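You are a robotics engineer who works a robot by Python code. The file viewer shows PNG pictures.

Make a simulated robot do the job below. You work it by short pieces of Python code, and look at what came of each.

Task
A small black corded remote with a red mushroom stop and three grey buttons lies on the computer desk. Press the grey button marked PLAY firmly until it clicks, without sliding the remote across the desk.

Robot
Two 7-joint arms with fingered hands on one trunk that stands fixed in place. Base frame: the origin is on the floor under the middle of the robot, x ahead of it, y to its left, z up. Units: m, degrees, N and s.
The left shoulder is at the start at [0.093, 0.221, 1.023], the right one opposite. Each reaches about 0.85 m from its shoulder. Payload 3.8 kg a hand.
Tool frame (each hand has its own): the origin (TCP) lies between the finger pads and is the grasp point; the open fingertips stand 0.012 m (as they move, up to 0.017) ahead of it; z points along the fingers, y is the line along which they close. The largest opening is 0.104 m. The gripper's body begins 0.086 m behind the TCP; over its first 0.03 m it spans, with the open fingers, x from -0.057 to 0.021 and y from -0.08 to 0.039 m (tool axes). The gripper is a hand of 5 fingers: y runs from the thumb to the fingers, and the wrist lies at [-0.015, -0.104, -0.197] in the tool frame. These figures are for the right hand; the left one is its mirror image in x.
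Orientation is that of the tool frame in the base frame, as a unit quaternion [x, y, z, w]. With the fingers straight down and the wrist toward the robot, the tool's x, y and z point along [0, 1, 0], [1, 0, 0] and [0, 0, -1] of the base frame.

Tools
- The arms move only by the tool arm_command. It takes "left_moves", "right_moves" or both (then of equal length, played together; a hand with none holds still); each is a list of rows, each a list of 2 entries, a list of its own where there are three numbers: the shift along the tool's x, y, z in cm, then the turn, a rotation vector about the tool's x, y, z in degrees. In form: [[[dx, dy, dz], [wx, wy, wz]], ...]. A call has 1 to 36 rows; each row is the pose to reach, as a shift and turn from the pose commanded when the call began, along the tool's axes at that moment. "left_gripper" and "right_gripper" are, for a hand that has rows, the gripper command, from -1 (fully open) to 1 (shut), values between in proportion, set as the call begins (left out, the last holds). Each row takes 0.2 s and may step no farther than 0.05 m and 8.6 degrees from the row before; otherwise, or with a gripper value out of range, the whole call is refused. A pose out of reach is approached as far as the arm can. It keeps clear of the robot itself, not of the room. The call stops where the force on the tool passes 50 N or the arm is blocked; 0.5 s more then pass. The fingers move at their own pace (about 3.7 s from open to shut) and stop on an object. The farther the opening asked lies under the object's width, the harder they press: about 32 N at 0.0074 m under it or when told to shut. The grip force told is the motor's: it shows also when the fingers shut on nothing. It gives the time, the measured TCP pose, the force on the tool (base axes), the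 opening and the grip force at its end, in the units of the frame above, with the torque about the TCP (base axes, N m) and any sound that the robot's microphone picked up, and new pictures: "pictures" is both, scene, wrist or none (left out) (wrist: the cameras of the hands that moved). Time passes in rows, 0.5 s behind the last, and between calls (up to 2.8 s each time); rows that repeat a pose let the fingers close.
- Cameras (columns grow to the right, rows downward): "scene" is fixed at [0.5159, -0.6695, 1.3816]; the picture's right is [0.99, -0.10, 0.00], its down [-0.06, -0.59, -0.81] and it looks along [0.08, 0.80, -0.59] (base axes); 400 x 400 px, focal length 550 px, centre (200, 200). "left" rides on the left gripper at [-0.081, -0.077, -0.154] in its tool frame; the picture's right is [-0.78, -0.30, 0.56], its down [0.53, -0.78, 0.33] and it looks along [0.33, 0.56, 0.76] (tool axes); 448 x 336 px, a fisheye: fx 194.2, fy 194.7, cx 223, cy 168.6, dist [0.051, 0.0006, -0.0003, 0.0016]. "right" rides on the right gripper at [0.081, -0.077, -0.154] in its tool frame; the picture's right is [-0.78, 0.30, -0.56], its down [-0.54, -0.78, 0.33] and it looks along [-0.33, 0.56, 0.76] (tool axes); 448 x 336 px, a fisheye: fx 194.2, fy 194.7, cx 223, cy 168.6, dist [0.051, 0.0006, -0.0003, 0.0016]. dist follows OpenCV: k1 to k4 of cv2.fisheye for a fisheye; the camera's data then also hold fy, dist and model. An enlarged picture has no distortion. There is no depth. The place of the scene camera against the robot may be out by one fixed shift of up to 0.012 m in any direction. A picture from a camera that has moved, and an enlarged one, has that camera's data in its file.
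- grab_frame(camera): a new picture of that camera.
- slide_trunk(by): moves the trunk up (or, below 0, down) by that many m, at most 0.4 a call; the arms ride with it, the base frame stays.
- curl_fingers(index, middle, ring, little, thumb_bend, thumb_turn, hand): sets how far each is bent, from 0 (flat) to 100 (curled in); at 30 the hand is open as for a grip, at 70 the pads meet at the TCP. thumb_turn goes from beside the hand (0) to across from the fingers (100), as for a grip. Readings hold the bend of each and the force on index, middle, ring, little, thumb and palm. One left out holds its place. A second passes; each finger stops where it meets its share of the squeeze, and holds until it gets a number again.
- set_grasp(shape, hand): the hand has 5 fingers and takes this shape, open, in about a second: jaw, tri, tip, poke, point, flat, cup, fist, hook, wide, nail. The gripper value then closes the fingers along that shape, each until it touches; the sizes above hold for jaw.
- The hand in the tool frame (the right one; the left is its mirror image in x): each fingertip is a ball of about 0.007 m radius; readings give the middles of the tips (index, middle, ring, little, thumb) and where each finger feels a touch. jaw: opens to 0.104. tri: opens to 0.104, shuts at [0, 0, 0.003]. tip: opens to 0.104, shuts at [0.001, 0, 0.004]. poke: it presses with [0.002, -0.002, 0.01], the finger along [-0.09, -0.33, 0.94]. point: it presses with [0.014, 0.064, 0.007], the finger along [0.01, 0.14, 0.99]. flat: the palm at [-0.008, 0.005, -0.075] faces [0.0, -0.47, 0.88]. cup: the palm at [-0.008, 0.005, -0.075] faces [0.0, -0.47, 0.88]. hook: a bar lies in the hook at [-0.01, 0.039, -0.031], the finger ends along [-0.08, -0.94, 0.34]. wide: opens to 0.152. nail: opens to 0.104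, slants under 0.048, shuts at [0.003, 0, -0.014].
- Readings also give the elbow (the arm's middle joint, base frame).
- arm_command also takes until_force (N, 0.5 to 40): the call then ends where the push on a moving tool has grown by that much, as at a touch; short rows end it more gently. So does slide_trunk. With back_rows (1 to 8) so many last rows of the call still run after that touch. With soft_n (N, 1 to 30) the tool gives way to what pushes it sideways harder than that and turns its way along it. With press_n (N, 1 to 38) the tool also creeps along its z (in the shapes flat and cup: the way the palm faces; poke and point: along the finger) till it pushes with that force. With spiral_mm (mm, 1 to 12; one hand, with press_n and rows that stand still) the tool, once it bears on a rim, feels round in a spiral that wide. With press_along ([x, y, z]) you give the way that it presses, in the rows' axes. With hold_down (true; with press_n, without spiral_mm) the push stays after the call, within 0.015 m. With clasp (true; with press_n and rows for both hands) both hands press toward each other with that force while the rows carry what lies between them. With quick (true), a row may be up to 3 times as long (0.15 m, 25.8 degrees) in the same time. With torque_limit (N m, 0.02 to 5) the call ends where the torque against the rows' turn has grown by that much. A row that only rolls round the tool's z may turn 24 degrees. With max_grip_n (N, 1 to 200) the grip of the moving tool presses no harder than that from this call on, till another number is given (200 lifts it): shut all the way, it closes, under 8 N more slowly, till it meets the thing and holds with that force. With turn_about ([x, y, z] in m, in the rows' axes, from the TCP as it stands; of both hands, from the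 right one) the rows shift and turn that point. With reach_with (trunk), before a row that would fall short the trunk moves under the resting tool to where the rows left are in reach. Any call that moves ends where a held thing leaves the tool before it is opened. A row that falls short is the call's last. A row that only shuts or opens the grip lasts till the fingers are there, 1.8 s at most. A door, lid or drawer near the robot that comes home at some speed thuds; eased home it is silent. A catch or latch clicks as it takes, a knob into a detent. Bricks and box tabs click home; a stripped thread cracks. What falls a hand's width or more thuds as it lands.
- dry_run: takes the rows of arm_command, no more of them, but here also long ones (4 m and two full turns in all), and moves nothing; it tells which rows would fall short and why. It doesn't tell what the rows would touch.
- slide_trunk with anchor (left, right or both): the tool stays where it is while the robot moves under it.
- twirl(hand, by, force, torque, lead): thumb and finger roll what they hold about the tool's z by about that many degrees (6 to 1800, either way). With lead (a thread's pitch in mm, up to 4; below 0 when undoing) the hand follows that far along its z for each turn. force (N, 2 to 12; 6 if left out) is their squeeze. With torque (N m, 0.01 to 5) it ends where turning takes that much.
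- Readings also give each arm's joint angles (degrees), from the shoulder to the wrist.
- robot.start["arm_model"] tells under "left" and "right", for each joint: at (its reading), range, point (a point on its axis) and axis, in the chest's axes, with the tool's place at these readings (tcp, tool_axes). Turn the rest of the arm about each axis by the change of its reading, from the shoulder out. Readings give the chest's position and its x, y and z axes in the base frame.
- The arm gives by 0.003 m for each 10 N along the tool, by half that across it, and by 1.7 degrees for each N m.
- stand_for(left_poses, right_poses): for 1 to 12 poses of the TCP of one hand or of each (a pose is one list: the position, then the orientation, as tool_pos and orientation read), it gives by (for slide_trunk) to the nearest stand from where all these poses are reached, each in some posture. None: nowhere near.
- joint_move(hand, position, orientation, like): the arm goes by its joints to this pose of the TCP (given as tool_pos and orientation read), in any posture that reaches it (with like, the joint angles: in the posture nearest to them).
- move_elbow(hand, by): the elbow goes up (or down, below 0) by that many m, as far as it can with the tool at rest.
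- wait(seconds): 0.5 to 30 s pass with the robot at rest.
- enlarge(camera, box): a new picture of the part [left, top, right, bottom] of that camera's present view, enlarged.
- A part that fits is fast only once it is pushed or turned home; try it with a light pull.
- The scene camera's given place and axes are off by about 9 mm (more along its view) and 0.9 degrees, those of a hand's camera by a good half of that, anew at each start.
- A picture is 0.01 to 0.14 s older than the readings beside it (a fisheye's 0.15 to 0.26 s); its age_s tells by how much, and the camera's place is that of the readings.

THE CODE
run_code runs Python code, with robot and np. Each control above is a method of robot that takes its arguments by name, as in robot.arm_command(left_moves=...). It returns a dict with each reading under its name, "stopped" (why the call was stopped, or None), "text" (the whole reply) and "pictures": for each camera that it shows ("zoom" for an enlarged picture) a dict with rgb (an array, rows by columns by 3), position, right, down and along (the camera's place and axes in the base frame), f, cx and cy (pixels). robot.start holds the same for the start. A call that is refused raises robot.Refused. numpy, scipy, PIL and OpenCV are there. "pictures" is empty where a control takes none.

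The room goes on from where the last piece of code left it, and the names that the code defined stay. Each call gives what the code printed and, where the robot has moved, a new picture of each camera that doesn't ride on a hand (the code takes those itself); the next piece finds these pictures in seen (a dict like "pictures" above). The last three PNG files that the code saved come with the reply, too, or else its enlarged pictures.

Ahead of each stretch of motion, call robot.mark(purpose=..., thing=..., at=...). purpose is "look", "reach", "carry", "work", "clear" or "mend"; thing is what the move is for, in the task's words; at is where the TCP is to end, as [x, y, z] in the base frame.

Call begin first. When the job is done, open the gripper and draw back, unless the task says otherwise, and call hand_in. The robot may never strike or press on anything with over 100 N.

Request:
begin()

```text
The code runs in /workdir/runs/start0.
clock: 0.0
left_tool_pos: [0.5558, 0.1463, 1.0575]
left_orientation: [0.707, 0.707, 0.0, 0.0]
left_contact_force: [-0.1, 0.7, 0.3]
left_ft_torque: [-0.01, -0.01, 0.02]
left_opening: 0.1036
left_grasp_force: 0.0
left_shape: jaw
left_bend: [30.0, 30.0, 30.0, 30.0, 30.0, 97.0]
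left_finger forces: [0.0, 0.1, 0.1, 0.0, 0.1, 0.1]
left_fingertips: [[-0.0059, 0.0582, 0.0031], [0.011, 0.0593, 0.004], [0.0279, 0.0601, -0.0007], [0.0432, 0.0574, -0.0194], [-0.0007, -0.0592, 0.0021]]
left_joint angles: [101.2, 33.9, -41.4, 103.8, 58.2, -115.2, 47.4]
left_elbow: [0.3441, 0.3668, 1.0221]
right_tool_pos: [0.4271, -0.2675, 1.0617]
right_orientation: [0.707, 0.707, 0.0, 0.0]
right_contact_force: [0.7, 0.3, 0.3]
right_ft_torque: [0.03, 0.0, 0.0]
right_opening: 0.1035
right_grasp_force: 0.1
right_shape: jaw
right_bend: [30.0, 30.0, 30.0, 30.0, 30.0, 97.0]
right_finger forces: [0.0, 0.1, 0.0, 0.1, 0.0, 0.1]
right_fingertips: [[0.006, 0.0579, 0.0041], [-0.011, 0.059, 0.0037], [-0.0281, 0.059, 0.0001], [-0.0427, 0.0568, -0.0194], [0.0, -0.0594, 0.0021]]
right_joint angles: [92.1, 65.7, -22.8, 126.2, 84.2, -115.2, 47.4]
right_elbow: [0.2275, -0.4816, 1.017]
trunk travel left (down, up): [-0.118, 0.339]
chest position: [0.0557, 0.0003, 1.0352]
chest axes: [[0.9557, 0.0, -0.2943], [0.0, 1.0, 0.0], [0.2943, 0.0, 0.9557]]
at 0 s; pictures: scene
```

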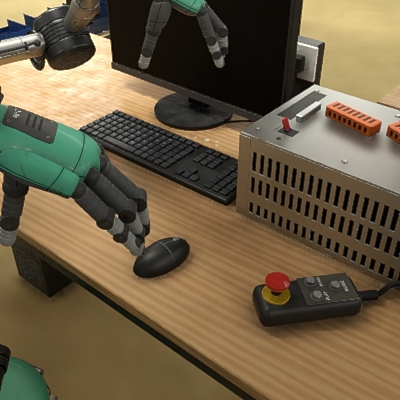

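```python
print(robot.start.keys())
print({k:v for k,v in robot.start.items() if k not in ('pictures','text')})
from PIL import Image
z=robot.enlarge(camera='scene',box=[240,240,380,380])
print(z['text'])
Z=z['pictures']['zoom']; print({k:v for k,v in Z.items() if k!='rgb'}, Z['rgb'].shape)
Image.fromarray(Z['rgb']).save('z.png')
r=robot.grab_frame(camera='right'); R0=r['pictures']['right']; Image.fromarray(R0['rgb']).resize((896,672)).save('r.png')
l=robot.grab_frame(camera='left'); L0=l['pictures']['left']; Image.fromarray(L0['rgb']).resize((896,672)).save('l.png')
print({k:v for k,v in R0.items() if k!='rgb'})
print({k:v for k,v in L0.items() if k!='rgb'})
```

```text
dict_keys(['stopped', 'text', 'clock', 'left_tool_pos', 'left_orientation', 'left_contact_force', 'left_ft_torque', 'left_opening', 'left_grasp_force', 'left_shape', 'left_bend', 'left_finger forces', 'left_fingertips', 'left_joint angles', 'left_elbow', 'right_tool_pos', 'right_orientation', 'right_contact_force', 'right_ft_torque', 'right_opening', 'right_grasp_force', 'right_shape', 'right_bend', 'right_finger forces', 'right_fingertips', 'right_joint angles', 'right_elbow', 'trunk travel left (down, up)', 'chest position', 'chest axes', 'pictures', 'arm_model'])
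{'stopped': None, 'clock': 0.0, 'left_tool_pos': [0.5558, 0.1463, 1.0575], 'left_orientation': [0.707, 0.707, 0.0, 0.0], 'left_contact_force': [-0.1, 0.7, 0.3], 'left_ft_torque': [-0.01, -0.01, 0.02], 'left_opening': 0.1036, 'left_grasp_force': 0.0, 'left_shape': 'jaw', 'left_bend': [30.0, 30.0, 30.0, 30.0, 30.0, 97.0], 'left_finger forces': [0.0, 0.1, 0.1, 0.0, 0.1, 0.1], 'left_fingertips': [[-0.0059, 0.0582, 0.0031], [0.011, 0.0593, 0.004], [0.0279, 0.0601, -0.0007], [0.0432, 0.0574, -0.0194], [-0.0007, -0.0592, 0.0021]], 'left_joint angles': [101.2, 33.9, -41.4, 103.8, 58.2, -115.2, 47.4], 'left_elbow': [0.3441, 0.3668, 1.0221], 'right_tool_pos': [0.4271, -0.2675, 1.0617], 'right_orientation': [0.707, 0.707, 0.0, 0.0], 'right_contact_force': [0.7, 0.3, 0.3], 'right_ft_torque': [0.03, 0.0, 0.0], 'right_opening': 0.1035, 'right_grasp_force': 0.1, 'right_shape': 'jaw', 'right_bend': [30.0, 30.0, 30.0, 30.0, 30.0, 97.0], 'right_finger forces': [0.0, 0.1, 0.0, 0.1, 0.0, 0.1], 'right_fingertips': [[0.006, 0.0579, 0.0041], [-0.011, 0.059, 0.0037], [-0.0281, 0.059, 0.0001], [-0.0427, 0.0568, -0.0194], [0.0, -0.0594, 0.0021]], 'right_joint angles': [92.1, 65.7, -22.8, 126.2, 84.2, -115.2, 47.4], 'right_elbow': [0.2275, -0.4816, 1.017], 'trunk travel left (down, up)': [-0.118, 0.339], 'chest position': [0.0557, 0.0003, 1.0352], 'chest axes': [[0.9557, 0.0, -0.2943], [0.0, 1.0, 0.0], [0.2943, 0.0, 0.9557]], 'arm_model': {'left': {'at': [101.2, 33.86, -41.38, 103.8, 58.15, -115.17, 47.39], 'range': [[-66.0, 170.0], [-23.0, 147.0], [-147.0, 147.0], [2.0, 144.0], [-164.0, 164.0], [-115.0, 115.0], [-172.0, 172.0]], 'point': [[0.0396, 0.1521, 0.0002], [0.0396, 0.2211, 0.0002], [0.111, 0.27, 0.0143], [0.2838, 0.3676, 0.0712], [0.3103, 0.3098, 0.1599], [0.3136, 0.1613, 0.3262], [0.3582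, 0.1613, 0.294]], 'axis': [[0.0, -1.0, 0.0], [-0.1946, 0.0, 0.9809], [-0.8145, -0.5572, -0.1616], [0.5387, -0.6231, -0.5671], [-0.0149, 0.666, -0.7458], [-0.4313, -0.6772, -0.5961], [-0.8101, -0.0001, 0.5863]], 'slides': [False, False, False, False, False, False, False], 'tcp': [0.4715, 0.1463, 0.1684], 'tool_axes': [[-0.0002, 1.0, -0.0002], [0.9558, 0.0003, 0.2942], [0.2942, -0.0001, -0.9558]]}, 'right': {'at': [92.07, 65.69, -22.76, 126.15, 84.22, -115.17, 47.39], 'range': [[-66.0, 170.0], [-23.0, 147.0], [-147.0, 147.0], [2.0, 144.0], [-164.0, 164.0], [-115.0, 115.0], [-172.0, 172.0]], 'point': [[0.0396, -0.152, 0.0002], [0.0396, -0.2211, 0.0002], [0.0756, -0.3009, 0.0015], [0.1692, -0.4825, 0.0322], [0.1861, -0.4315, 0.1271], [0.1894, -0.2829, 0.2934], [0.2339, -0.2829, 0.2612]], 'axis': [[0.0, -1.0, 0.0], [0.0364, 0.0, -0.9993], [0.4115, -0.9113, 0.015], [-0.8539, -0.3797, 0.3561], [0.0147, 0.6663, 0.7456], [0.4316, -0.6768, 0.5963], [0.8101, 0.0, -0.5863]], 'slides': [False, False, False, False, False, False, False], 'tcp': [0.3472, -0.2679, 0.1356], 'tool_axes': [[-0.0002, 1.0, -0.0002], [0.9558, 0.0002, 0.2941], [0.2941, -0.0002, -0.9558]]}}}
2.86 times; it has an f, cx and cy of its own
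{'position': array([ 0.5159, -0.6695,  1.3816]), 'right': array([ 0.9947, -0.1025,  0.    ]), 'down': array([-0.0606, -0.5883, -0.8064]), 'along': array([ 0.0826,  0.8021, -0.5914]), 'f': 1570.0, 'cx': -114.3, 'cy': -114.3, 'age_s': 0.105} (400, 400, 3)
{'position': array([ 0.351 , -0.1857,  1.2158]), 'right': array([ 0.2972, -0.7752,  0.5575]), 'down': array([-0.7762, -0.5362, -0.3318]), 'along': array([ 0.5562, -0.334 , -0.761 ]), 'f': 194.2, 'cx': 223.0, 'cy': 168.6, 'fy': 194.7, 'dist': array([ 0.051 ,  0.0006, -0.0003,  0.0016]), 'model': 'fisheye', 'age_s': 0.181}
{'position': array([0.48  , 0.0659, 1.2113]), 'right': array([-0.2969, -0.7758, -0.5567]), 'down': array([-0.7765,  0.5355, -0.3321]), 'along': array([ 0.5557,  0.3337, -0.7614]), 'f': 194.2, 'cx': 223.0, 'cy': 168.6, 'fy': 194.7, 'dist': array([ 0.051 ,  0.0006, -0.0003,  0.0016]), 'model': 'fisheye', 'age_s': 0.205}
at 0 s; pictures: z.png, r.png, l.png
```

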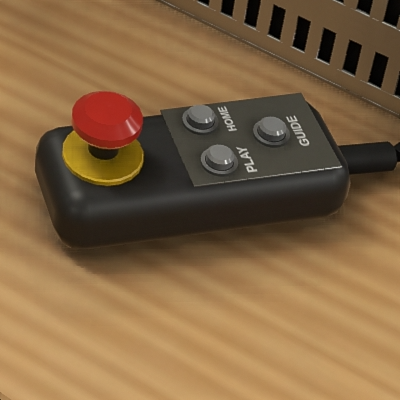

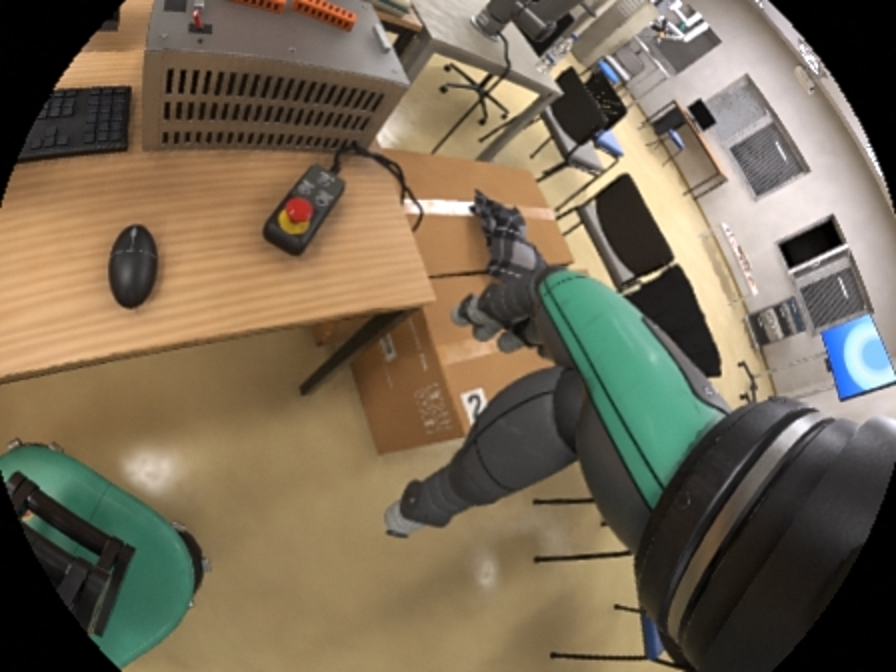

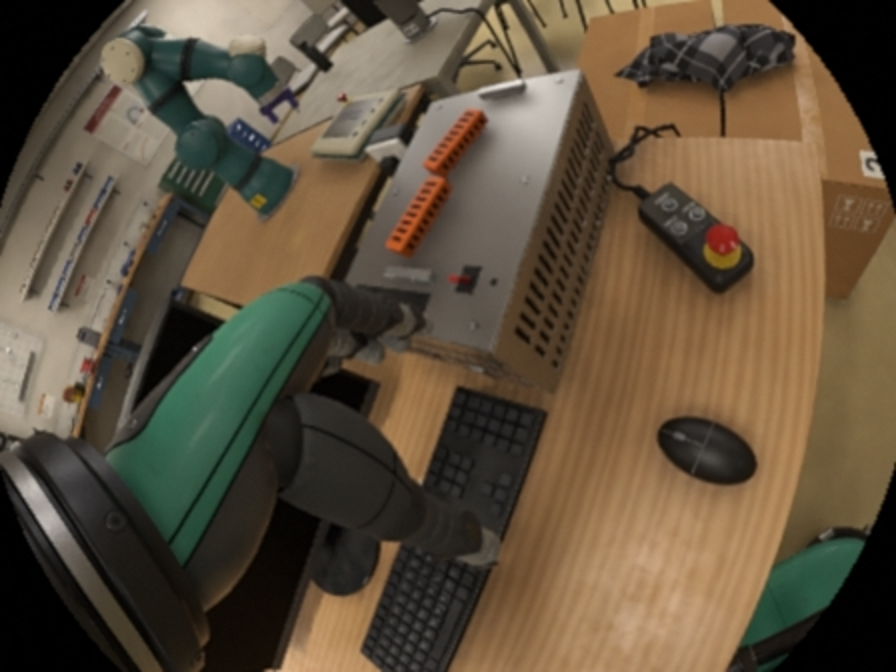

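```python
Zs=robot.enlarge(camera='scene',box=[255,245,365,355])['pictures']['zoom']
Zr=robot.enlarge(camera='right',box=[122,72,186,136])['pictures']['zoom']
Zl=robot.enlarge(camera='left',box=[312,82,384,154])['pictures']['zoom']
for n,Z in (('zs',Zs),('zr',Zr),('zl',Zl)):
    print({k:v for k,v in Z.items() if k!='rgb'}, Z['rgb'].shape)
    im=Image.fromarray(Z['rgb']); im.resize((im.width*2,im.height*2),Image.LANCZOS).save(n+'.png')
```

```text
{'position': array([ 0.5159, -0.6695,  1.3816]), 'right': array([ 0.9947, -0.1025,  0.    ]), 'down': array([-0.0606, -0.5883, -0.8064]), 'along': array([ 0.0826,  0.8021, -0.5914]), 'f': 1998.2, 'cx': -200.0, 'cy': -163.6, 'age_s': 0.105} (400, 400, 3)
{'position': array([ 0.351 , -0.1857,  1.2158]), 'right': array([ 0.2972, -0.7752,  0.5575]), 'down': array([-0.7762, -0.5362, -0.3318]), 'along': array([ 0.5562, -0.334 , -0.761 ]), 'f': 1076.2, 'cx': 656.9, 'cy': 629.1, 'age_s': 0.181} (448, 448, 3)
{'position': array([0.48  , 0.0659, 1.2113]), 'right': array([-0.2969, -0.7758, -0.5567]), 'down': array([-0.7765,  0.5355, -0.3321]), 'along': array([ 0.5557,  0.3337, -0.7614]), 'f': 713.8, 'cx': -348.7, 'cy': 466.1, 'age_s': 0.205} (448, 448, 3)
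at 0 s; pictures: zs.png, zr.png, zl.png
```

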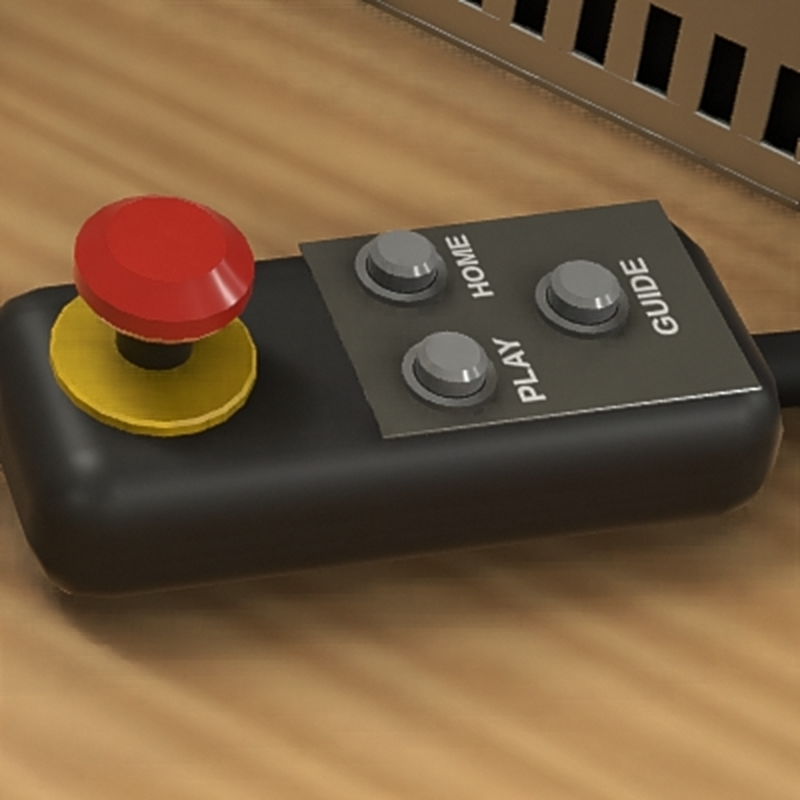

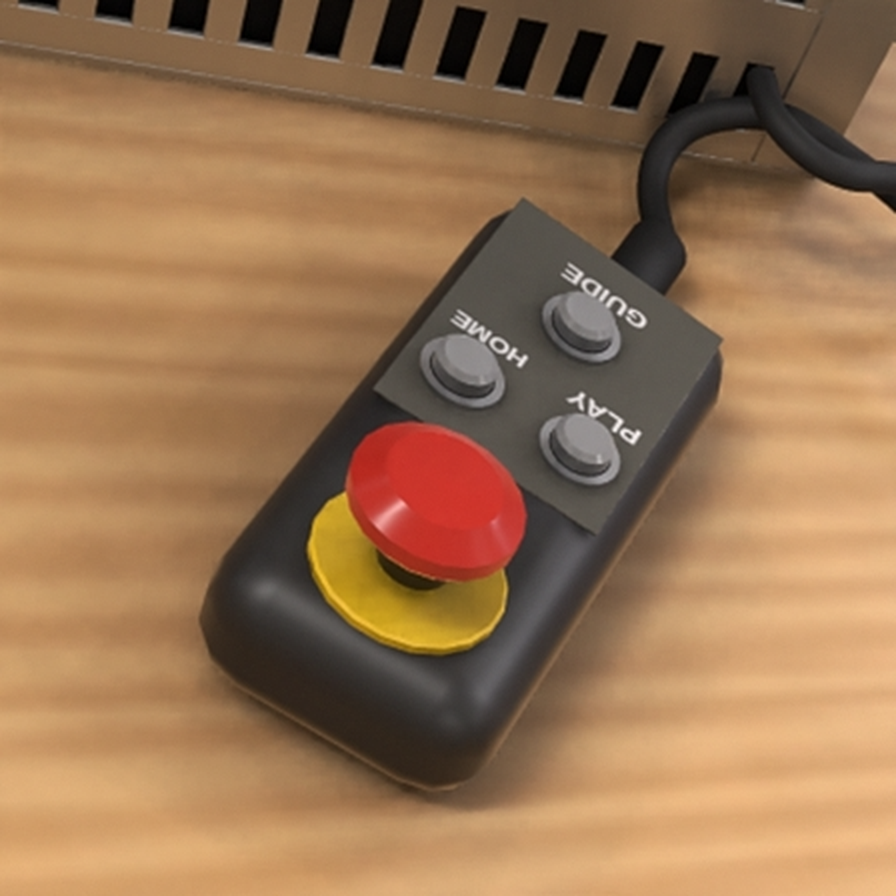

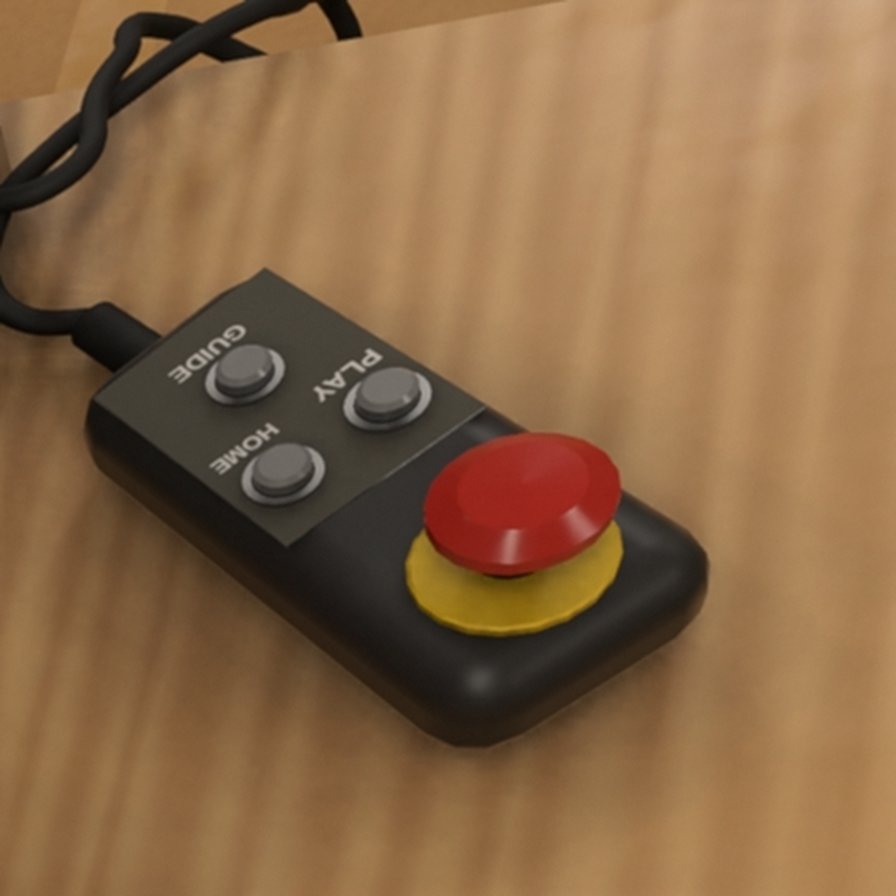

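```python
def ray(Z,u,v,s=2):
    u=(u+0.5)/s-0.5; v=(v+0.5)/s-0.5
    d=np.array(Z['along'])+np.array(Z['right'])*(u-Z['cx'])/Z['f']+np.array(Z['down'])*(v-Z['cy'])/Z.get('fy',Z['f'])
    return np.array(Z['position']),d/np.linalg.norm(d)
def tri(rs):
    A=np.zeros((3,3));b=np.zeros(3)
    for o,d in rs:
        M=np.eye(3)-np.outer(d,d);A+=M;b+=M@o
    p=np.linalg.solve(A,b)
    return p,[round(1000*np.linalg.norm(np.cross(p-o,d)),1) for o,d in rs]
obs={'PLAY':[(452,353),(583,437),(389,386)],'HOME':[(405,250),(465,357),(283,461)],'GUIDE':[(585,281),(584,314),(244,363)],'red':[(163,238),(441,482),(524,484)],
'A':[(300,243),(374,389),(288,545)],'B':[(385,437),(596,535),(486,408)],'C':[(762,388),(722,341),(265,267)],'D':[(658,200),(523,198),(95,400)]}
np.set_printoptions(precision=4,suppress=True)
P={}
for k,o in obs.items():
    rs=[ray(Z,*uv) for Z,uv in zip((Zs,Zr,Zl),o)]
    P[k],e=tri(rs)
    print(k,P[k],e,'sr',tri(rs[:2])[0],'rl',tri(rs[1:])[0],'sl',tri(rs[::2])[0])
Z=robot.enlarge(camera='right',box=[60,0,240,180])['pictures']['zoom'];Zr2=Z
im=Image.fromarray(Z['rgb']); im.resize((im.width*2,im.height*2),Image.LANCZOS).save('a.png')
Z=robot.enlarge(camera='left',box=[200,10,420,230])['pictures']['zoom'];Zl2=Z
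im=Image.fromarray(Z['rgb']); im.resize((im.width*2,im.height*2),Image.LANCZOS).save('b.png')
Z=robot.grab_frame(camera='scene')['pictures']['scene'];S0=Z
im=Image.fromarray(Z['rgb']); im.resize((im.width*2,im.height*2),Image.LANCZOS).save('c.png')
```

```text
PLAY [ 0.7398 -0.1181  0.7884] [np.float64(7.0), np.float64(2.1), np.float64(8.0)] sr [ 0.7469 -0.1144  0.7847] rl [ 0.7288 -0.1167  0.7974] sl [ 0.7397 -0.1194  0.7879]
HOME [ 0.7384 -0.0876  0.7876] [np.float64(7.0), np.float64(1.9), np.float64(8.0)] sr [ 0.7455 -0.0837  0.784 ] rl [ 0.7278 -0.0869  0.7961] sl [ 0.7383 -0.0886  0.7869]
GUIDE [ 0.7738 -0.1001  0.7874] [np.float64(6.5), np.float64(2.0), np.float64(7.4)] sr [ 0.7806 -0.0964  0.7841] rl [ 0.7628 -0.0992  0.7958] sl [ 0.7737 -0.1013  0.7869]
red [ 0.6794 -0.1073  0.8164] [np.float64(7.6), np.float64(1.8), np.float64(8.5)] sr [ 0.6866 -0.1035  0.8124] rl [ 0.6697 -0.1062  0.8246] sl [ 0.6793 -0.1084  0.8158]
A [ 0.7195 -0.076   0.78  ] [np.float64(7.3), np.float64(1.8), np.float64(8.8)] sr [ 0.7262 -0.073   0.7775] rl [ 0.7097 -0.0758  0.7879] sl [ 0.7192 -0.0764  0.7789]
B [ 0.7227 -0.1324  0.7808] [np.float64(7.3), np.float64(2.0), np.float64(8.9)] sr [ 0.7296 -0.1296  0.7782] rl [ 0.7124 -0.1308  0.7894] sl [ 0.7224 -0.1331  0.7798]
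C [ 0.804  -0.1266  0.7799] [np.float64(6.3), np.float64(1.9), np.float64(7.2)] sr [ 0.8106 -0.1234  0.7772] rl [ 0.7929 -0.1252  0.788 ] sl [ 0.8039 -0.1277  0.7795]
D [ 0.801  -0.0697  0.7783] [np.float64(6.3), np.float64(1.9), np.float64(7.9)] sr [ 0.8072 -0.0668  0.7767] rl [ 0.7904 -0.0696  0.7858] sl [ 0.8008 -0.0703  0.7772]
at 0 s; pictures: a.png, b.png, c.png
```

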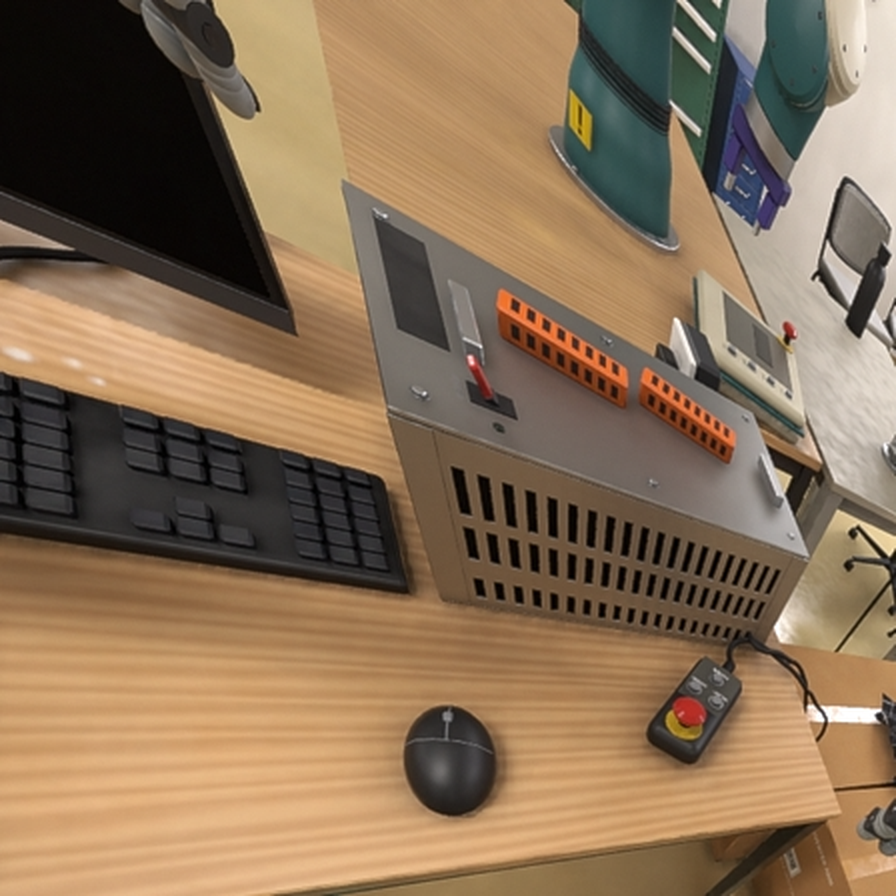

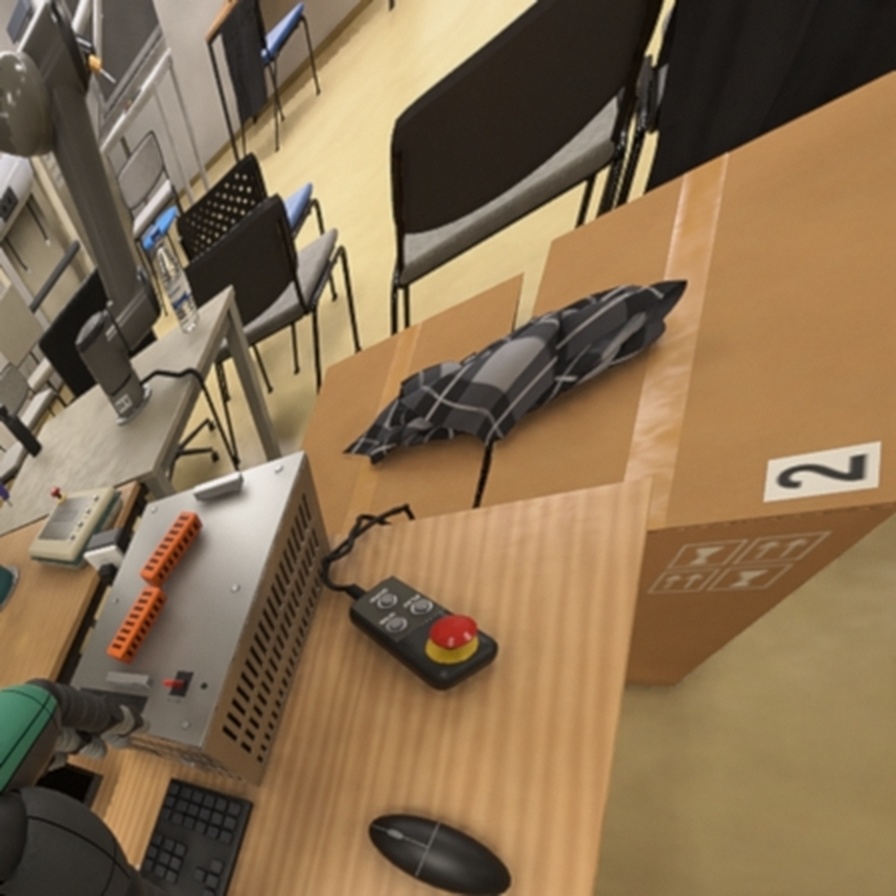

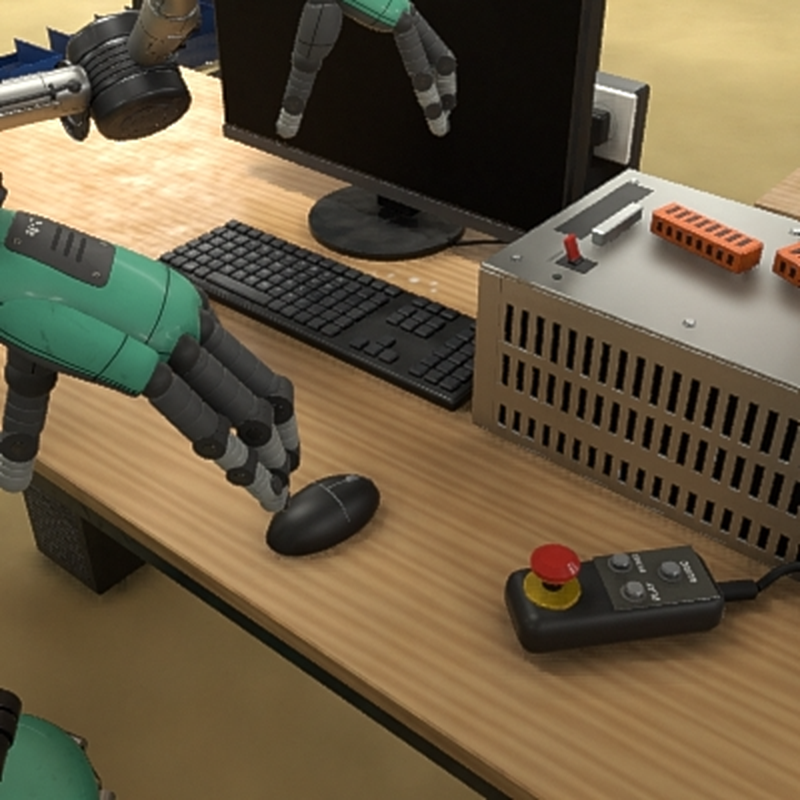

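```python
from scipy.spatial.transform import Rotation as Rot, Slerp
print('box top front-left',tri([ray(S0,481,264),ray(Zr2,388,409)]))
print('box bottom front-left',tri([ray(S0,473,423),ray(Zr2,441,599),ray(Zl2,259,786)]))
print('box top front-right',tri([ray(Zr2,808,559),ray(Zl2,304,452)]))
print('desk corner',tri([ray(Zr2,838,817),ray(Zl2,650,480)]))
R_down=Rot.from_matrix(np.array([[0,1,0],[1,0,0],[0,0,-1.]]).T)
def rows_to(p0,R0,p1,R1,n,ease=True):
    rv=(R0.inv()*R1).as_rotvec(degrees=True); d=R0.inv().apply(np.array(p1)-np.array(p0))*100
    out=[]
    for i in range(1,n+1):
        t=i/n
        s=(0.5*t+0.5*(3*t*t-2*t**3)) if ease else t
        out.append([list(map(float,d*s)),list(map(float,rv*s))])
    return out
p0=np.array(robot.start['right_tool_pos']);Rc=Rot.from_quat(robot.start['right_orientation'])
tip=np.array([0.002,-0.002,0.01])
for yaw in (45,55,65,75):
  for tilt in (0,10,19):
    R1=Rot.from_euler('z',yaw,degrees=True)*R_down*Rot.from_euler('x',-tilt,degrees=True)
    f=R1.apply([-0.09,-0.33,0.94])
    p1=P['PLAY']+[0,0,0.05]-R1.apply(tip)
    rows=rows_to(p0,Rc,p1,R1,12)
    rows+=[[list(map(float,Rc.inv().apply(p1-[0,0,dz]-p0)*100)),rows[-1][1]] for dz in (0.03,0.062)]
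    w=p1-[0,0,0.05]+R1.apply([-0.015,-0.104,-0.197])
    print(yaw,tilt,f,w,round(np.linalg.norm(w-[0.093,-0.221,1.023]),3),robot.dry_run(right_moves=rows)['text'])
```

```text
box top front-left (array([0.6716, 0.1632, 0.9077]), [np.float64(2.3), np.float64(2.3)])
box bottom front-left (array([0.6653, 0.1608, 0.7343]), [np.float64(7.0), np.float64(3.0), np.float64(9.8)])
box top front-right (array([ 0.9179, -0.11  ,  0.9175]), [np.float64(0.5), np.float64(0.5)])
desk corner (array([ 0.7304, -0.3466,  0.7509]), [np.float64(0.4), np.float64(0.4)])
45 0 [-0.1697 -0.297  -0.94  ] [ 0.6797 -0.2023  0.9954] 0.588 every row is in reach
right fingertips at the last pose, as now bent (base frame): [[0.78, -0.073, 0.784], [0.792, -0.085, 0.783], [0.804, -0.097, 0.787], [0.813, -0.109, 0.806], [0.701, -0.16, 0.785]]
45 10 [-0.0507 -0.178  -0.983 ] [ 0.6553 -0.2266  0.9746] 0.564 every row is in reach
right fingertips at the last pose, as now bent (base frame): [[0.778, -0.075, 0.794], [0.791, -0.086, 0.793], [0.802, -0.099, 0.797], [0.809, -0.113, 0.816], [0.701, -0.161, 0.775]]
45 19 [ 0.0594 -0.0679 -0.9962] [ 0.6359 -0.246   0.9509] 0.548 every row is in reach
right fingertips at the last pose, as now bent (base frame): [[0.776, -0.077, 0.803], [0.788, -0.088, 0.802], [0.8, -0.101, 0.806], [0.805, -0.118, 0.824], [0.701, -0.16, 0.766]]
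55 0 [-0.1156 -0.3219 -0.94  ] [ 0.6952 -0.2114  0.9954] 0.603 every row is in reach
right fingertips at the last pose, as now bent (base frame): [[0.771, -0.067, 0.784], [0.785, -0.076, 0.783], [0.799, -0.086, 0.787], [0.811, -0.096, 0.806], [0.709, -0.166, 0.785]]
55 10 [-0.0191 -0.1841 -0.983 ] [ 0.6755 -0.2396  0.9746] 0.585 every row is in reach
right fingertips at the last pose, as now bent (base frame): [[0.77, -0.069, 0.794], [0.784, -0.078, 0.793], [0.798, -0.088, 0.797], [0.807, -0.101, 0.816], [0.709, -0.167, 0.775]]
55 19 [ 0.0703 -0.0565 -0.9962] [ 0.6597 -0.2621  0.9509] 0.573 every row is in reach
right fingertips at the last pose, as now bent (base frame): [[0.768, -0.072, 0.803], [0.783, -0.08, 0.802], [0.796, -0.091, 0.806], [0.803, -0.106, 0.824], [0.709, -0.166, 0.766]]
65 0 [-0.0579 -0.3371 -0.94  ] [ 0.7121 -0.2178  0.9954] 0.62 every row is in reach
right fingertips at the last pose, as now bent (base frame): [[0.762, -0.063, 0.784], [0.777, -0.069, 0.783], [0.793, -0.076, 0.787], [0.806, -0.084, 0.806], [0.718, -0.171, 0.785]]
65 10 [ 0.0132 -0.1846 -0.983 ] [ 0.6975 -0.2489  0.9746] 0.607 every row is in reach
right fingertips at the last pose, as now bent (base frame): [[0.761, -0.064, 0.794], [0.777, -0.071, 0.793], [0.792, -0.078, 0.797], [0.803, -0.09, 0.816], [0.717, -0.172, 0.775]]
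65 19 [ 0.079  -0.0435 -0.9962] [ 0.6859 -0.2738  0.9509] 0.6 every row is in reach
right fingertips at the last pose, as now bent (base frame): [[0.759, -0.068, 0.803], [0.775, -0.074, 0.802], [0.79, -0.082, 0.806], [0.8, -0.096, 0.824], [0.718, -0.171, 0.766]]
75 0 [ 0.0015 -0.342  -0.94  ] [ 0.7298 -0.2211  0.9954] 0.637 right hand would fall short: row 12, 13, 14 (row 12: the arm is stretched; short by 0.013 m and 2.0 degrees; the last pose is in reach with the trunk moved by -0.05 m; with reach_with the robot looks for a place from which the rows are in reach)
right fingertips at the last pose, as now bent (base frame): [[0.752, -0.06, 0.784], [0.768, -0.063, 0.783], [0.785, -0.067, 0.787], [0.799, -0.073, 0.806], [0.727, -0.174, 0.785]]
75 10 [ 0.0451 -0.1795 -0.983 ] [ 0.7209 -0.2543  0.9746] 0.631 right hand would fall short: row 12, 13, 14 (row 12: the arm is stretched; short by 0.005 m and 1.0 degrees; the last pose is in reach with the trunk moved by -0.05 m; with reach_with the robot looks for a place from which the rows are in reach)
right fingertips at the last pose, as now bent (base frame): [[0.751, -0.062, 0.794], [0.768, -0.065, 0.793], [0.784, -0.07, 0.797], [0.797, -0.079, 0.816], [0.727, -0.175, 0.775]]
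75 19 [ 0.0854 -0.0291 -0.9962] [ 0.7138 -0.2808  0.9509] 0.628 right hand would fall short: row 13, 14 (row 13: the arm is stretched; short by 0.01 m and 0.0 degrees; the last pose is in reach with the trunk moved by -0.1 m; with reach_with the robot looks for a place from which the rows are in reach)
right fingertips at the last pose, as now bent (base frame): [[0.75, -0.065, 0.803], [0.767, -0.068, 0.802], [0.783, -0.074, 0.806], [0.795, -0.085, 0.824], [0.727, -0.174, 0.766]]
at 0 s; pictures: scene
```

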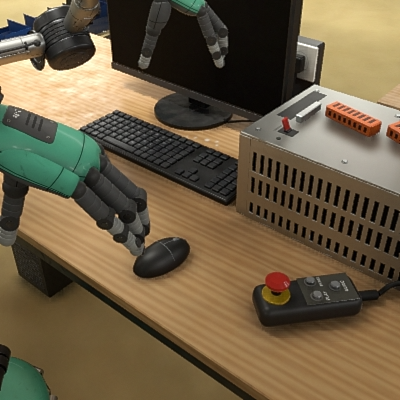

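```python
robot.mark(purpose='reach',thing='grey PLAY button of the remote',at=[0.742,-0.117,0.845])
r=robot.set_grasp(shape='poke',hand='right')
print(r['text'])
Z=robot.grab_frame(camera='right')['pictures']['right']; Image.fromarray(Z['rgb']).resize((896,672)).save('r.png')
Z=robot.enlarge(camera='scene',box=[0,90,180,270])['pictures']['zoom'];Zs3=Z
im=Image.fromarray(Z['rgb']); im.resize((im.width*2,im.height*2),Image.LANCZOS).save('a.png')
Z=robot.enlarge(camera='right',box=[180,150,300,270])['pictures']['zoom'];Zr3=Z
im=Image.fromarray(Z['rgb']); im.resize((im.width*2,im.height*2),Image.LANCZOS).save('b.png')
r_poke=r
```

```text
clock: 1.6
left_tool_pos: [0.5557, 0.1462, 1.0576]
left_orientation: [0.707, 0.707, 0.0, 0.0]
left_contact_force: [-0.5, -0.7, -0.6]
left_ft_torque: [0.0, 0.03, 0.0]
left_opening: 0.1036
left_grasp_force: 0.1
left_shape: jaw
left_bend: [30.0, 30.0, 30.0, 30.0, 30.0, 97.0]
left_finger forces: [0.1, 0.0, 0.0, 0.0, 0.0, 0.0]
left_fingertips: [[-0.0059, 0.0582, 0.0031], [0.011, 0.0593, 0.004], [0.0279, 0.0601, -0.0007], [0.0432, 0.0574, -0.0194], [-0.0007, -0.0592, 0.0021]]
left_joint angles: [101.2, 33.9, -41.4, 103.8, 58.2, -115.2, 47.4]
left_elbow: [0.3511, 0.3679, 1.019]
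right_tool_pos: [0.4269, -0.2676, 1.0618]
right_orientation: [0.707, 0.707, 0.0, 0.0]
right_contact_force: [-0.6, -0.3, 0.4]
right_ft_torque: [0.01, 0.02, 0.0]
right_opening: 0.0
right_grasp_force: 0.1
right_shape: poke
right_bend: [68.0, 92.0, 93.0, 93.0, 100.0, 92.0]
right_finger forces: [0.0, 0.1, 0.0, 0.0, 0.1, 0.0]
right_fingertips: [[0.0016, 0.0036, 0.0039], [-0.0089, -0.0038, -0.0446], [-0.0247, -0.006, -0.0532], [-0.0377, -0.0092, -0.0565], [0.0128, 0.001, -0.0377]]
right_joint angles: [92.1, 65.7, -22.8, 126.2, 84.2, -115.2, 47.4]
right_elbow: [0.2275, -0.4816, 1.017]
trunk travel left (down, up): [-0.118, 0.339]
chest position: [0.0556, 0.0002, 1.0352]
chest axes: [[0.9557, 0.0, -0.2942], [0.0, 1.0, 0.0001], [0.2942, -0.0001, 0.9557]]
at 2 s; pictures: scene, r.png, a.png, b.png
```

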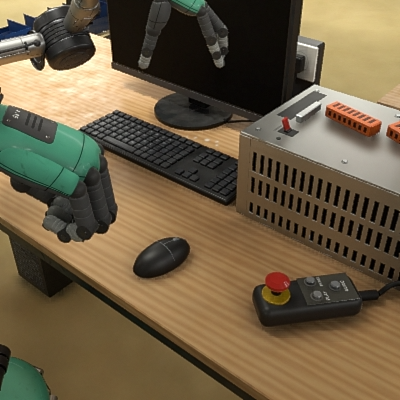

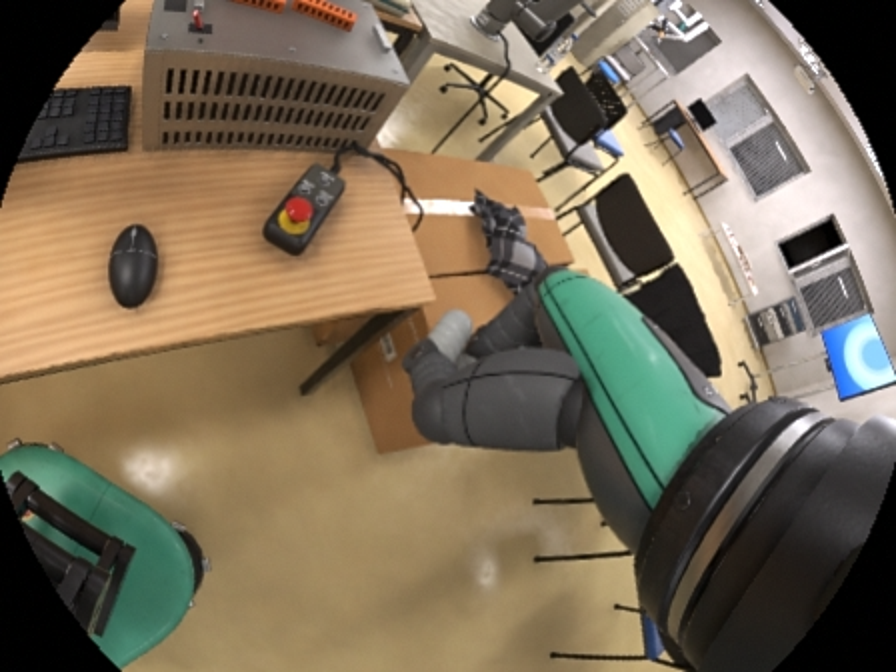

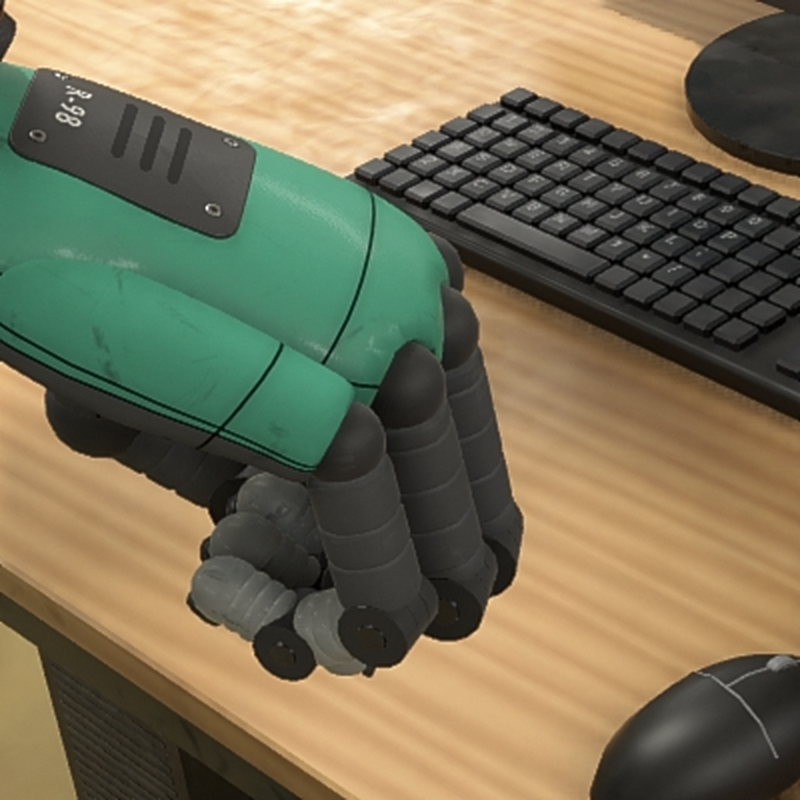

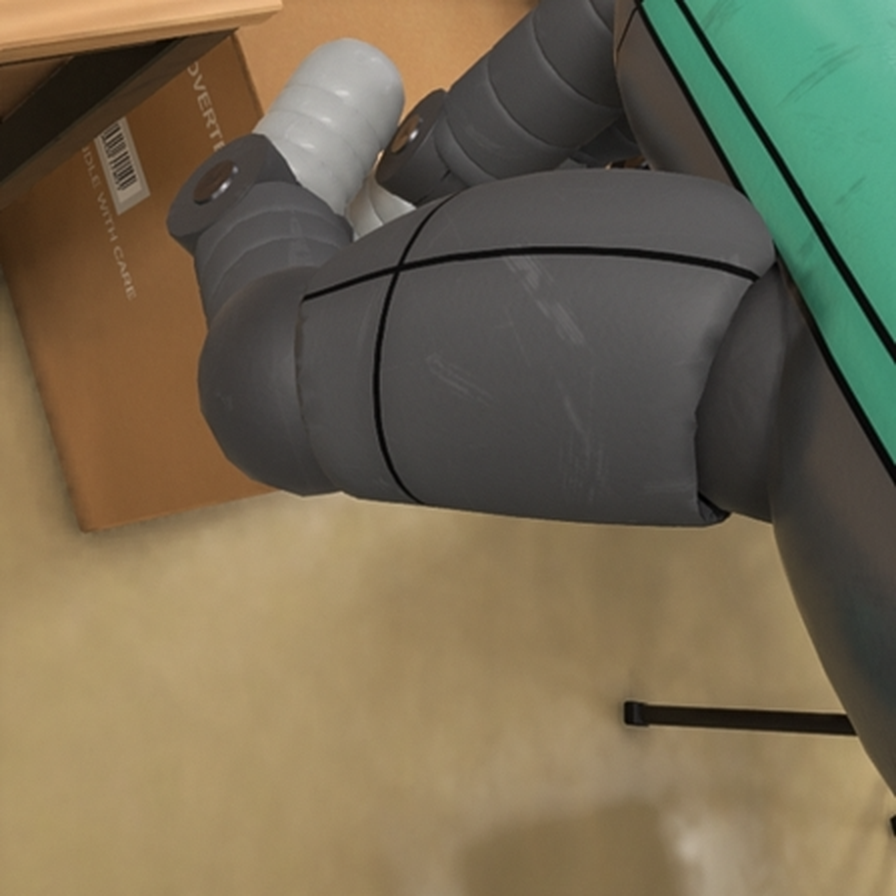

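```python
ball=np.array(r['right_fingertips'][0])
p0=np.array(robot.start['right_tool_pos']);Rc=Rot.from_quat(robot.start['right_orientation'])
R1=Rot.from_euler('z',58,degrees=True)*R_down*Rot.from_euler('xy',[-16,3],degrees=True)
print('finger',R1.apply([-0.09,-0.33,0.94]))
p1=P['PLAY']+[0,0,0.05+0.007]-R1.apply(ball)
rows=rows_to(p0,Rc,p1,R1,12)
chk=rows+[[list(map(float,Rc.inv().apply(p1+[0.01,0,-dz]-p0)*100)),rows[-1][1]] for dz in (0.03,0.065)]
t=robot.dry_run(right_moves=chk)['text'];print(t)
if t.startswith('every row'):
    robot.mark(purpose='reach',thing='grey PLAY button of the remote',at=[float(x) for x in p1])
    r=robot.arm_command(right_moves=rows,pictures='wrist');r_h=r
    print(p1,R1.as_quat());print(r['text'])
    Z=robot.grab_frame(camera='right')['pictures']['right'];Rh=Z; Image.fromarray(Z['rgb']).resize((896,672)).save('r.png')
    Z=robot.enlarge(camera='right',box=[150,110,270,230])['pictures']['zoom'];Zr4=Z
    im=Image.fromarray(Z['rgb']); im.resize((im.width*2,im.height*2),Image.LANCZOS).save('a.png')
    Z=robot.enlarge(camera='left',box=[305,60,395,150])['pictures']['zoom'];Zl4=Z
    im=Image.fromarray(Z['rgb']); im.resize((im.width*2,im.height*2),Image.LANCZOS).save('b.png')
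```

```text
finger [ 0.0013 -0.0693 -0.9979]
every row is in reach
right fingertips at the last pose, as now bent (base frame): [[0.75, -0.118, 0.781], [0.75, -0.143, 0.825], [0.761, -0.156, 0.831], [0.771, -0.166, 0.834], [0.735, -0.127, 0.82]]
[ 0.7388 -0.1229  0.8481] [0.2764 0.9506 0.1409 0.0134]
clock: 4.5
left_tool_pos: [0.556, 0.1464, 1.0575]
left_orientation: [0.707, 0.707, 0.0, 0.0]
left_contact_force: [0.7, 0.6, -0.1]
left_ft_torque: [0.01, 0.05, 0.0]
left_opening: 0.1036
left_grasp_force: 0.0
left_shape: jaw
left_bend: [30.0, 30.0, 30.0, 30.0, 30.0, 97.0]
left_finger forces: [0.0, 0.0, 0.1, 0.0, 0.1, 0.0]
left_fingertips: [[-0.0059, 0.0582, 0.0031], [0.011, 0.0593, 0.004], [0.0279, 0.0601, -0.0007], [0.0432, 0.0574, -0.0194], [-0.0007, -0.0592, 0.0021]]
left_joint angles: [101.2, 33.9, -41.4, 103.8, 58.1, -115.2, 47.4]
left_elbow: [0.3511, 0.3679, 1.019]
right_tool_pos: [0.7382, -0.1233, 0.8484]
right_orientation: [0.276, 0.951, 0.14, 0.013]
right_contact_force: [-0.5, -0.6, -0.4]
right_ft_torque: [-0.02, -0.01, -0.02]
right_opening: 0.0
right_grasp_force: 0.0
right_shape: poke
right_bend: [71.0, 93.0, 95.0, 96.0, 100.0, 100.0]
right_finger forces: [0.0, 0.0, 0.0, 0.0, 0.0, 0.1]
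right_fingertips: [[0.0022, 0.0007, 0.0031], [-0.009, -0.0043, -0.0472], [-0.0252, -0.0072, -0.0551], [-0.0368, -0.009, -0.0624], [0.0058, -0.0033, -0.0412]]
right_joint angles: [85.1, 23.4, -40.2, 51.9, 86.5, -68.8, -45.5]
right_elbow: [0.355, -0.3196, 0.9419]
right joints allow a turn about the tool's z of: [140.0, -20.0]
trunk travel left (down, up): [-0.118, 0.339]
chest position: [0.0558, 0.0004, 1.0352]
chest axes: [[0.9557, -0.0001, -0.2944], [0.0, 1.0, -0.0001], [0.2944, 0.0001, 0.9557]]
at 4 s; pictures: scene, r.png, a.png, b.png
```

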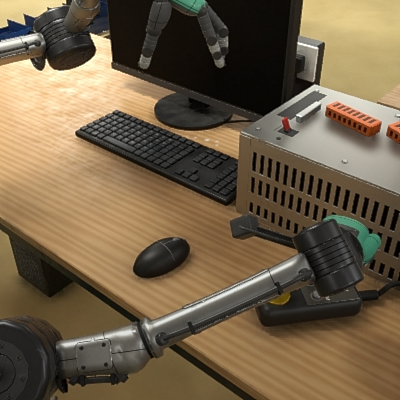

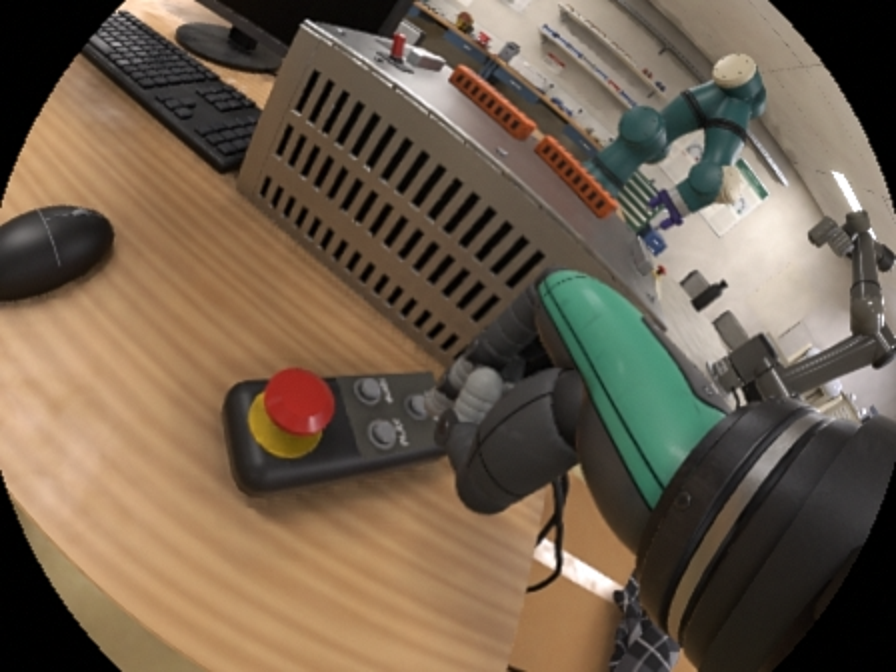

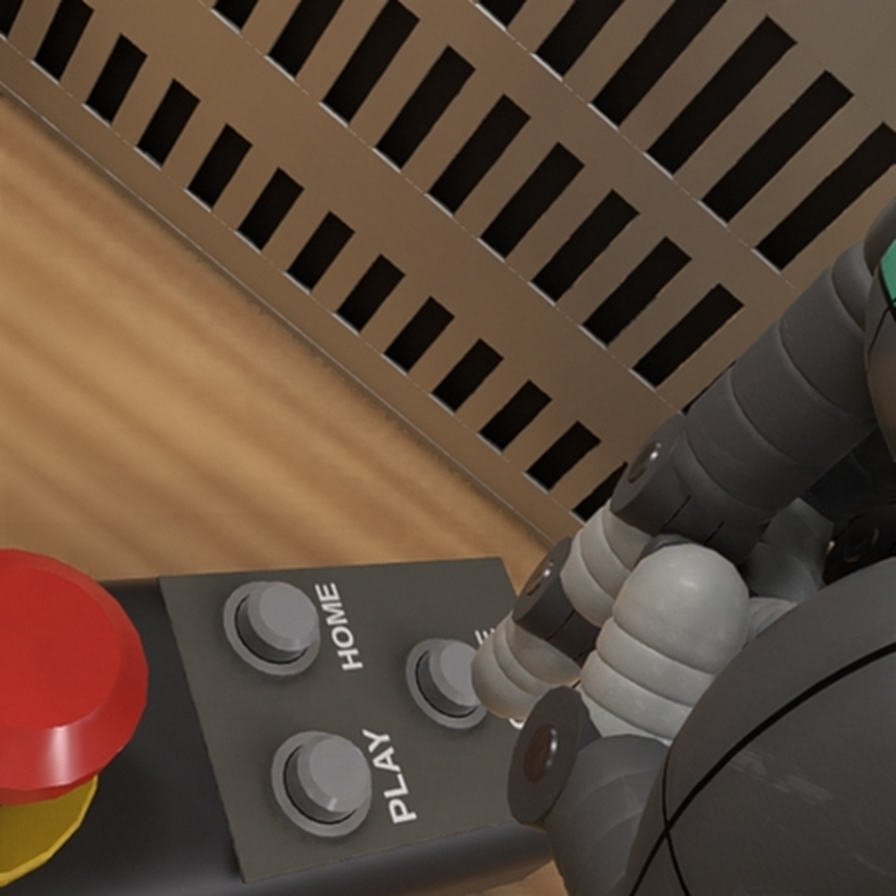

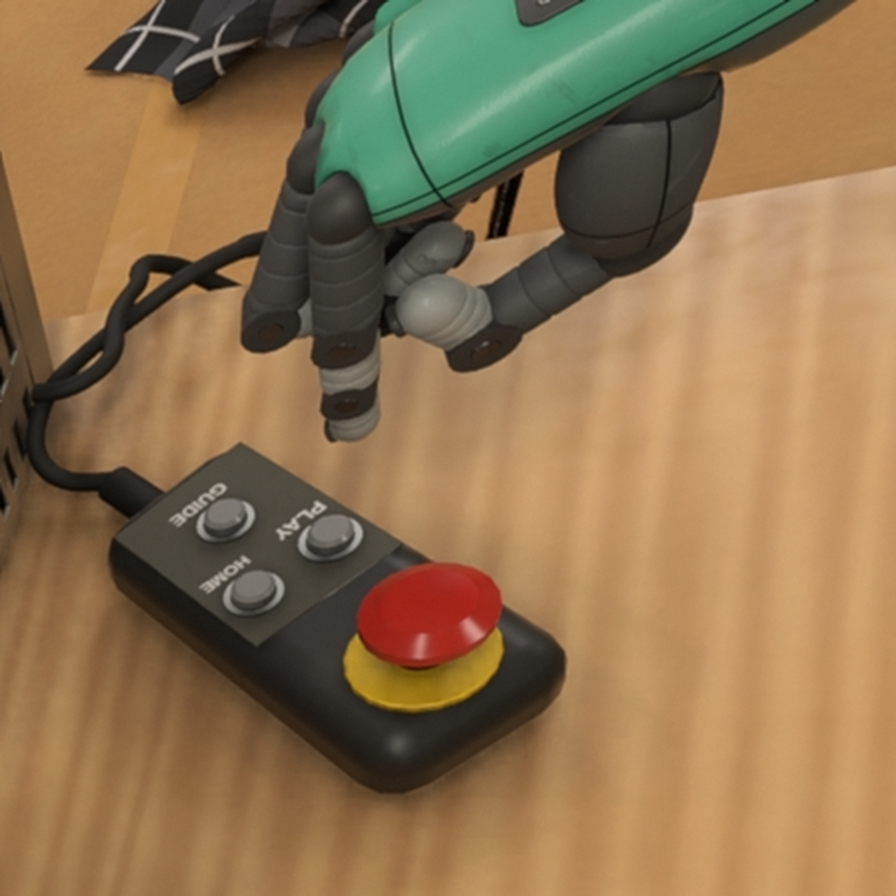

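```python
Zr5=robot.enlarge(camera='right',box=[158,168,238,248])['pictures']['zoom']
Zl5=robot.enlarge(camera='left',box=[318,88,358,128])['pictures']['zoom']
from PIL import ImageDraw
def proj(Z,p,s=2):
    d=np.array(p)-Z['position'];z=d@Z['along']
    return np.array([(Z['cx']+Z['f']*(d@Z['right'])/z+0.5)*s-0.5,(Z['cy']+Z['f']*(d@Z['down'])/z+0.5)*s-0.5])
ph=np.array(r_h['right_tool_pos']);Rhv=Rot.from_quat(r_h['right_orientation'])
tips=[ph+Rhv.apply(t) for t in r_h['right_fingertips']]
for n,Z in (('a',Zr5),('b',Zl5)):
    im=Image.fromarray(Z['rgb']); im=im.resize((im.width*2,im.height*2),Image.LANCZOS)
    D=ImageDraw.Draw(im)
    for c in (tips[0],tips[4]):
        v=c-Z['position'];v/=np.linalg.norm(v);a=np.cross(v,[0,0,1]);a/=np.linalg.norm(a);b=np.cross(v,a)
        D.line([tuple(proj(Z,c+0.007*(a*np.cos(t)+b*np.sin(t)))) for t in np.linspace(0,2*np.pi,40)],fill=(0,255,255))
        print(n,proj(Z,c))
    u=proj(Z,P['PLAY']);D.ellipse([u[0]-3,u[1]-3,u[0]+3,u[1]+3],fill=(255,0,255));print('play',u,Z['f'])
    im.save(n+'.png')
```

```text
a [695.115  363.9968]
a [958.4439 273.9775]
play [420.2256 570.7337] 1004.6
b [625.4968  95.4619]
b [ 807.5647 -197.0921]
play [585.5121 375.4321] 1376.5
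at 4 s; pictures: a.png, b.png
```

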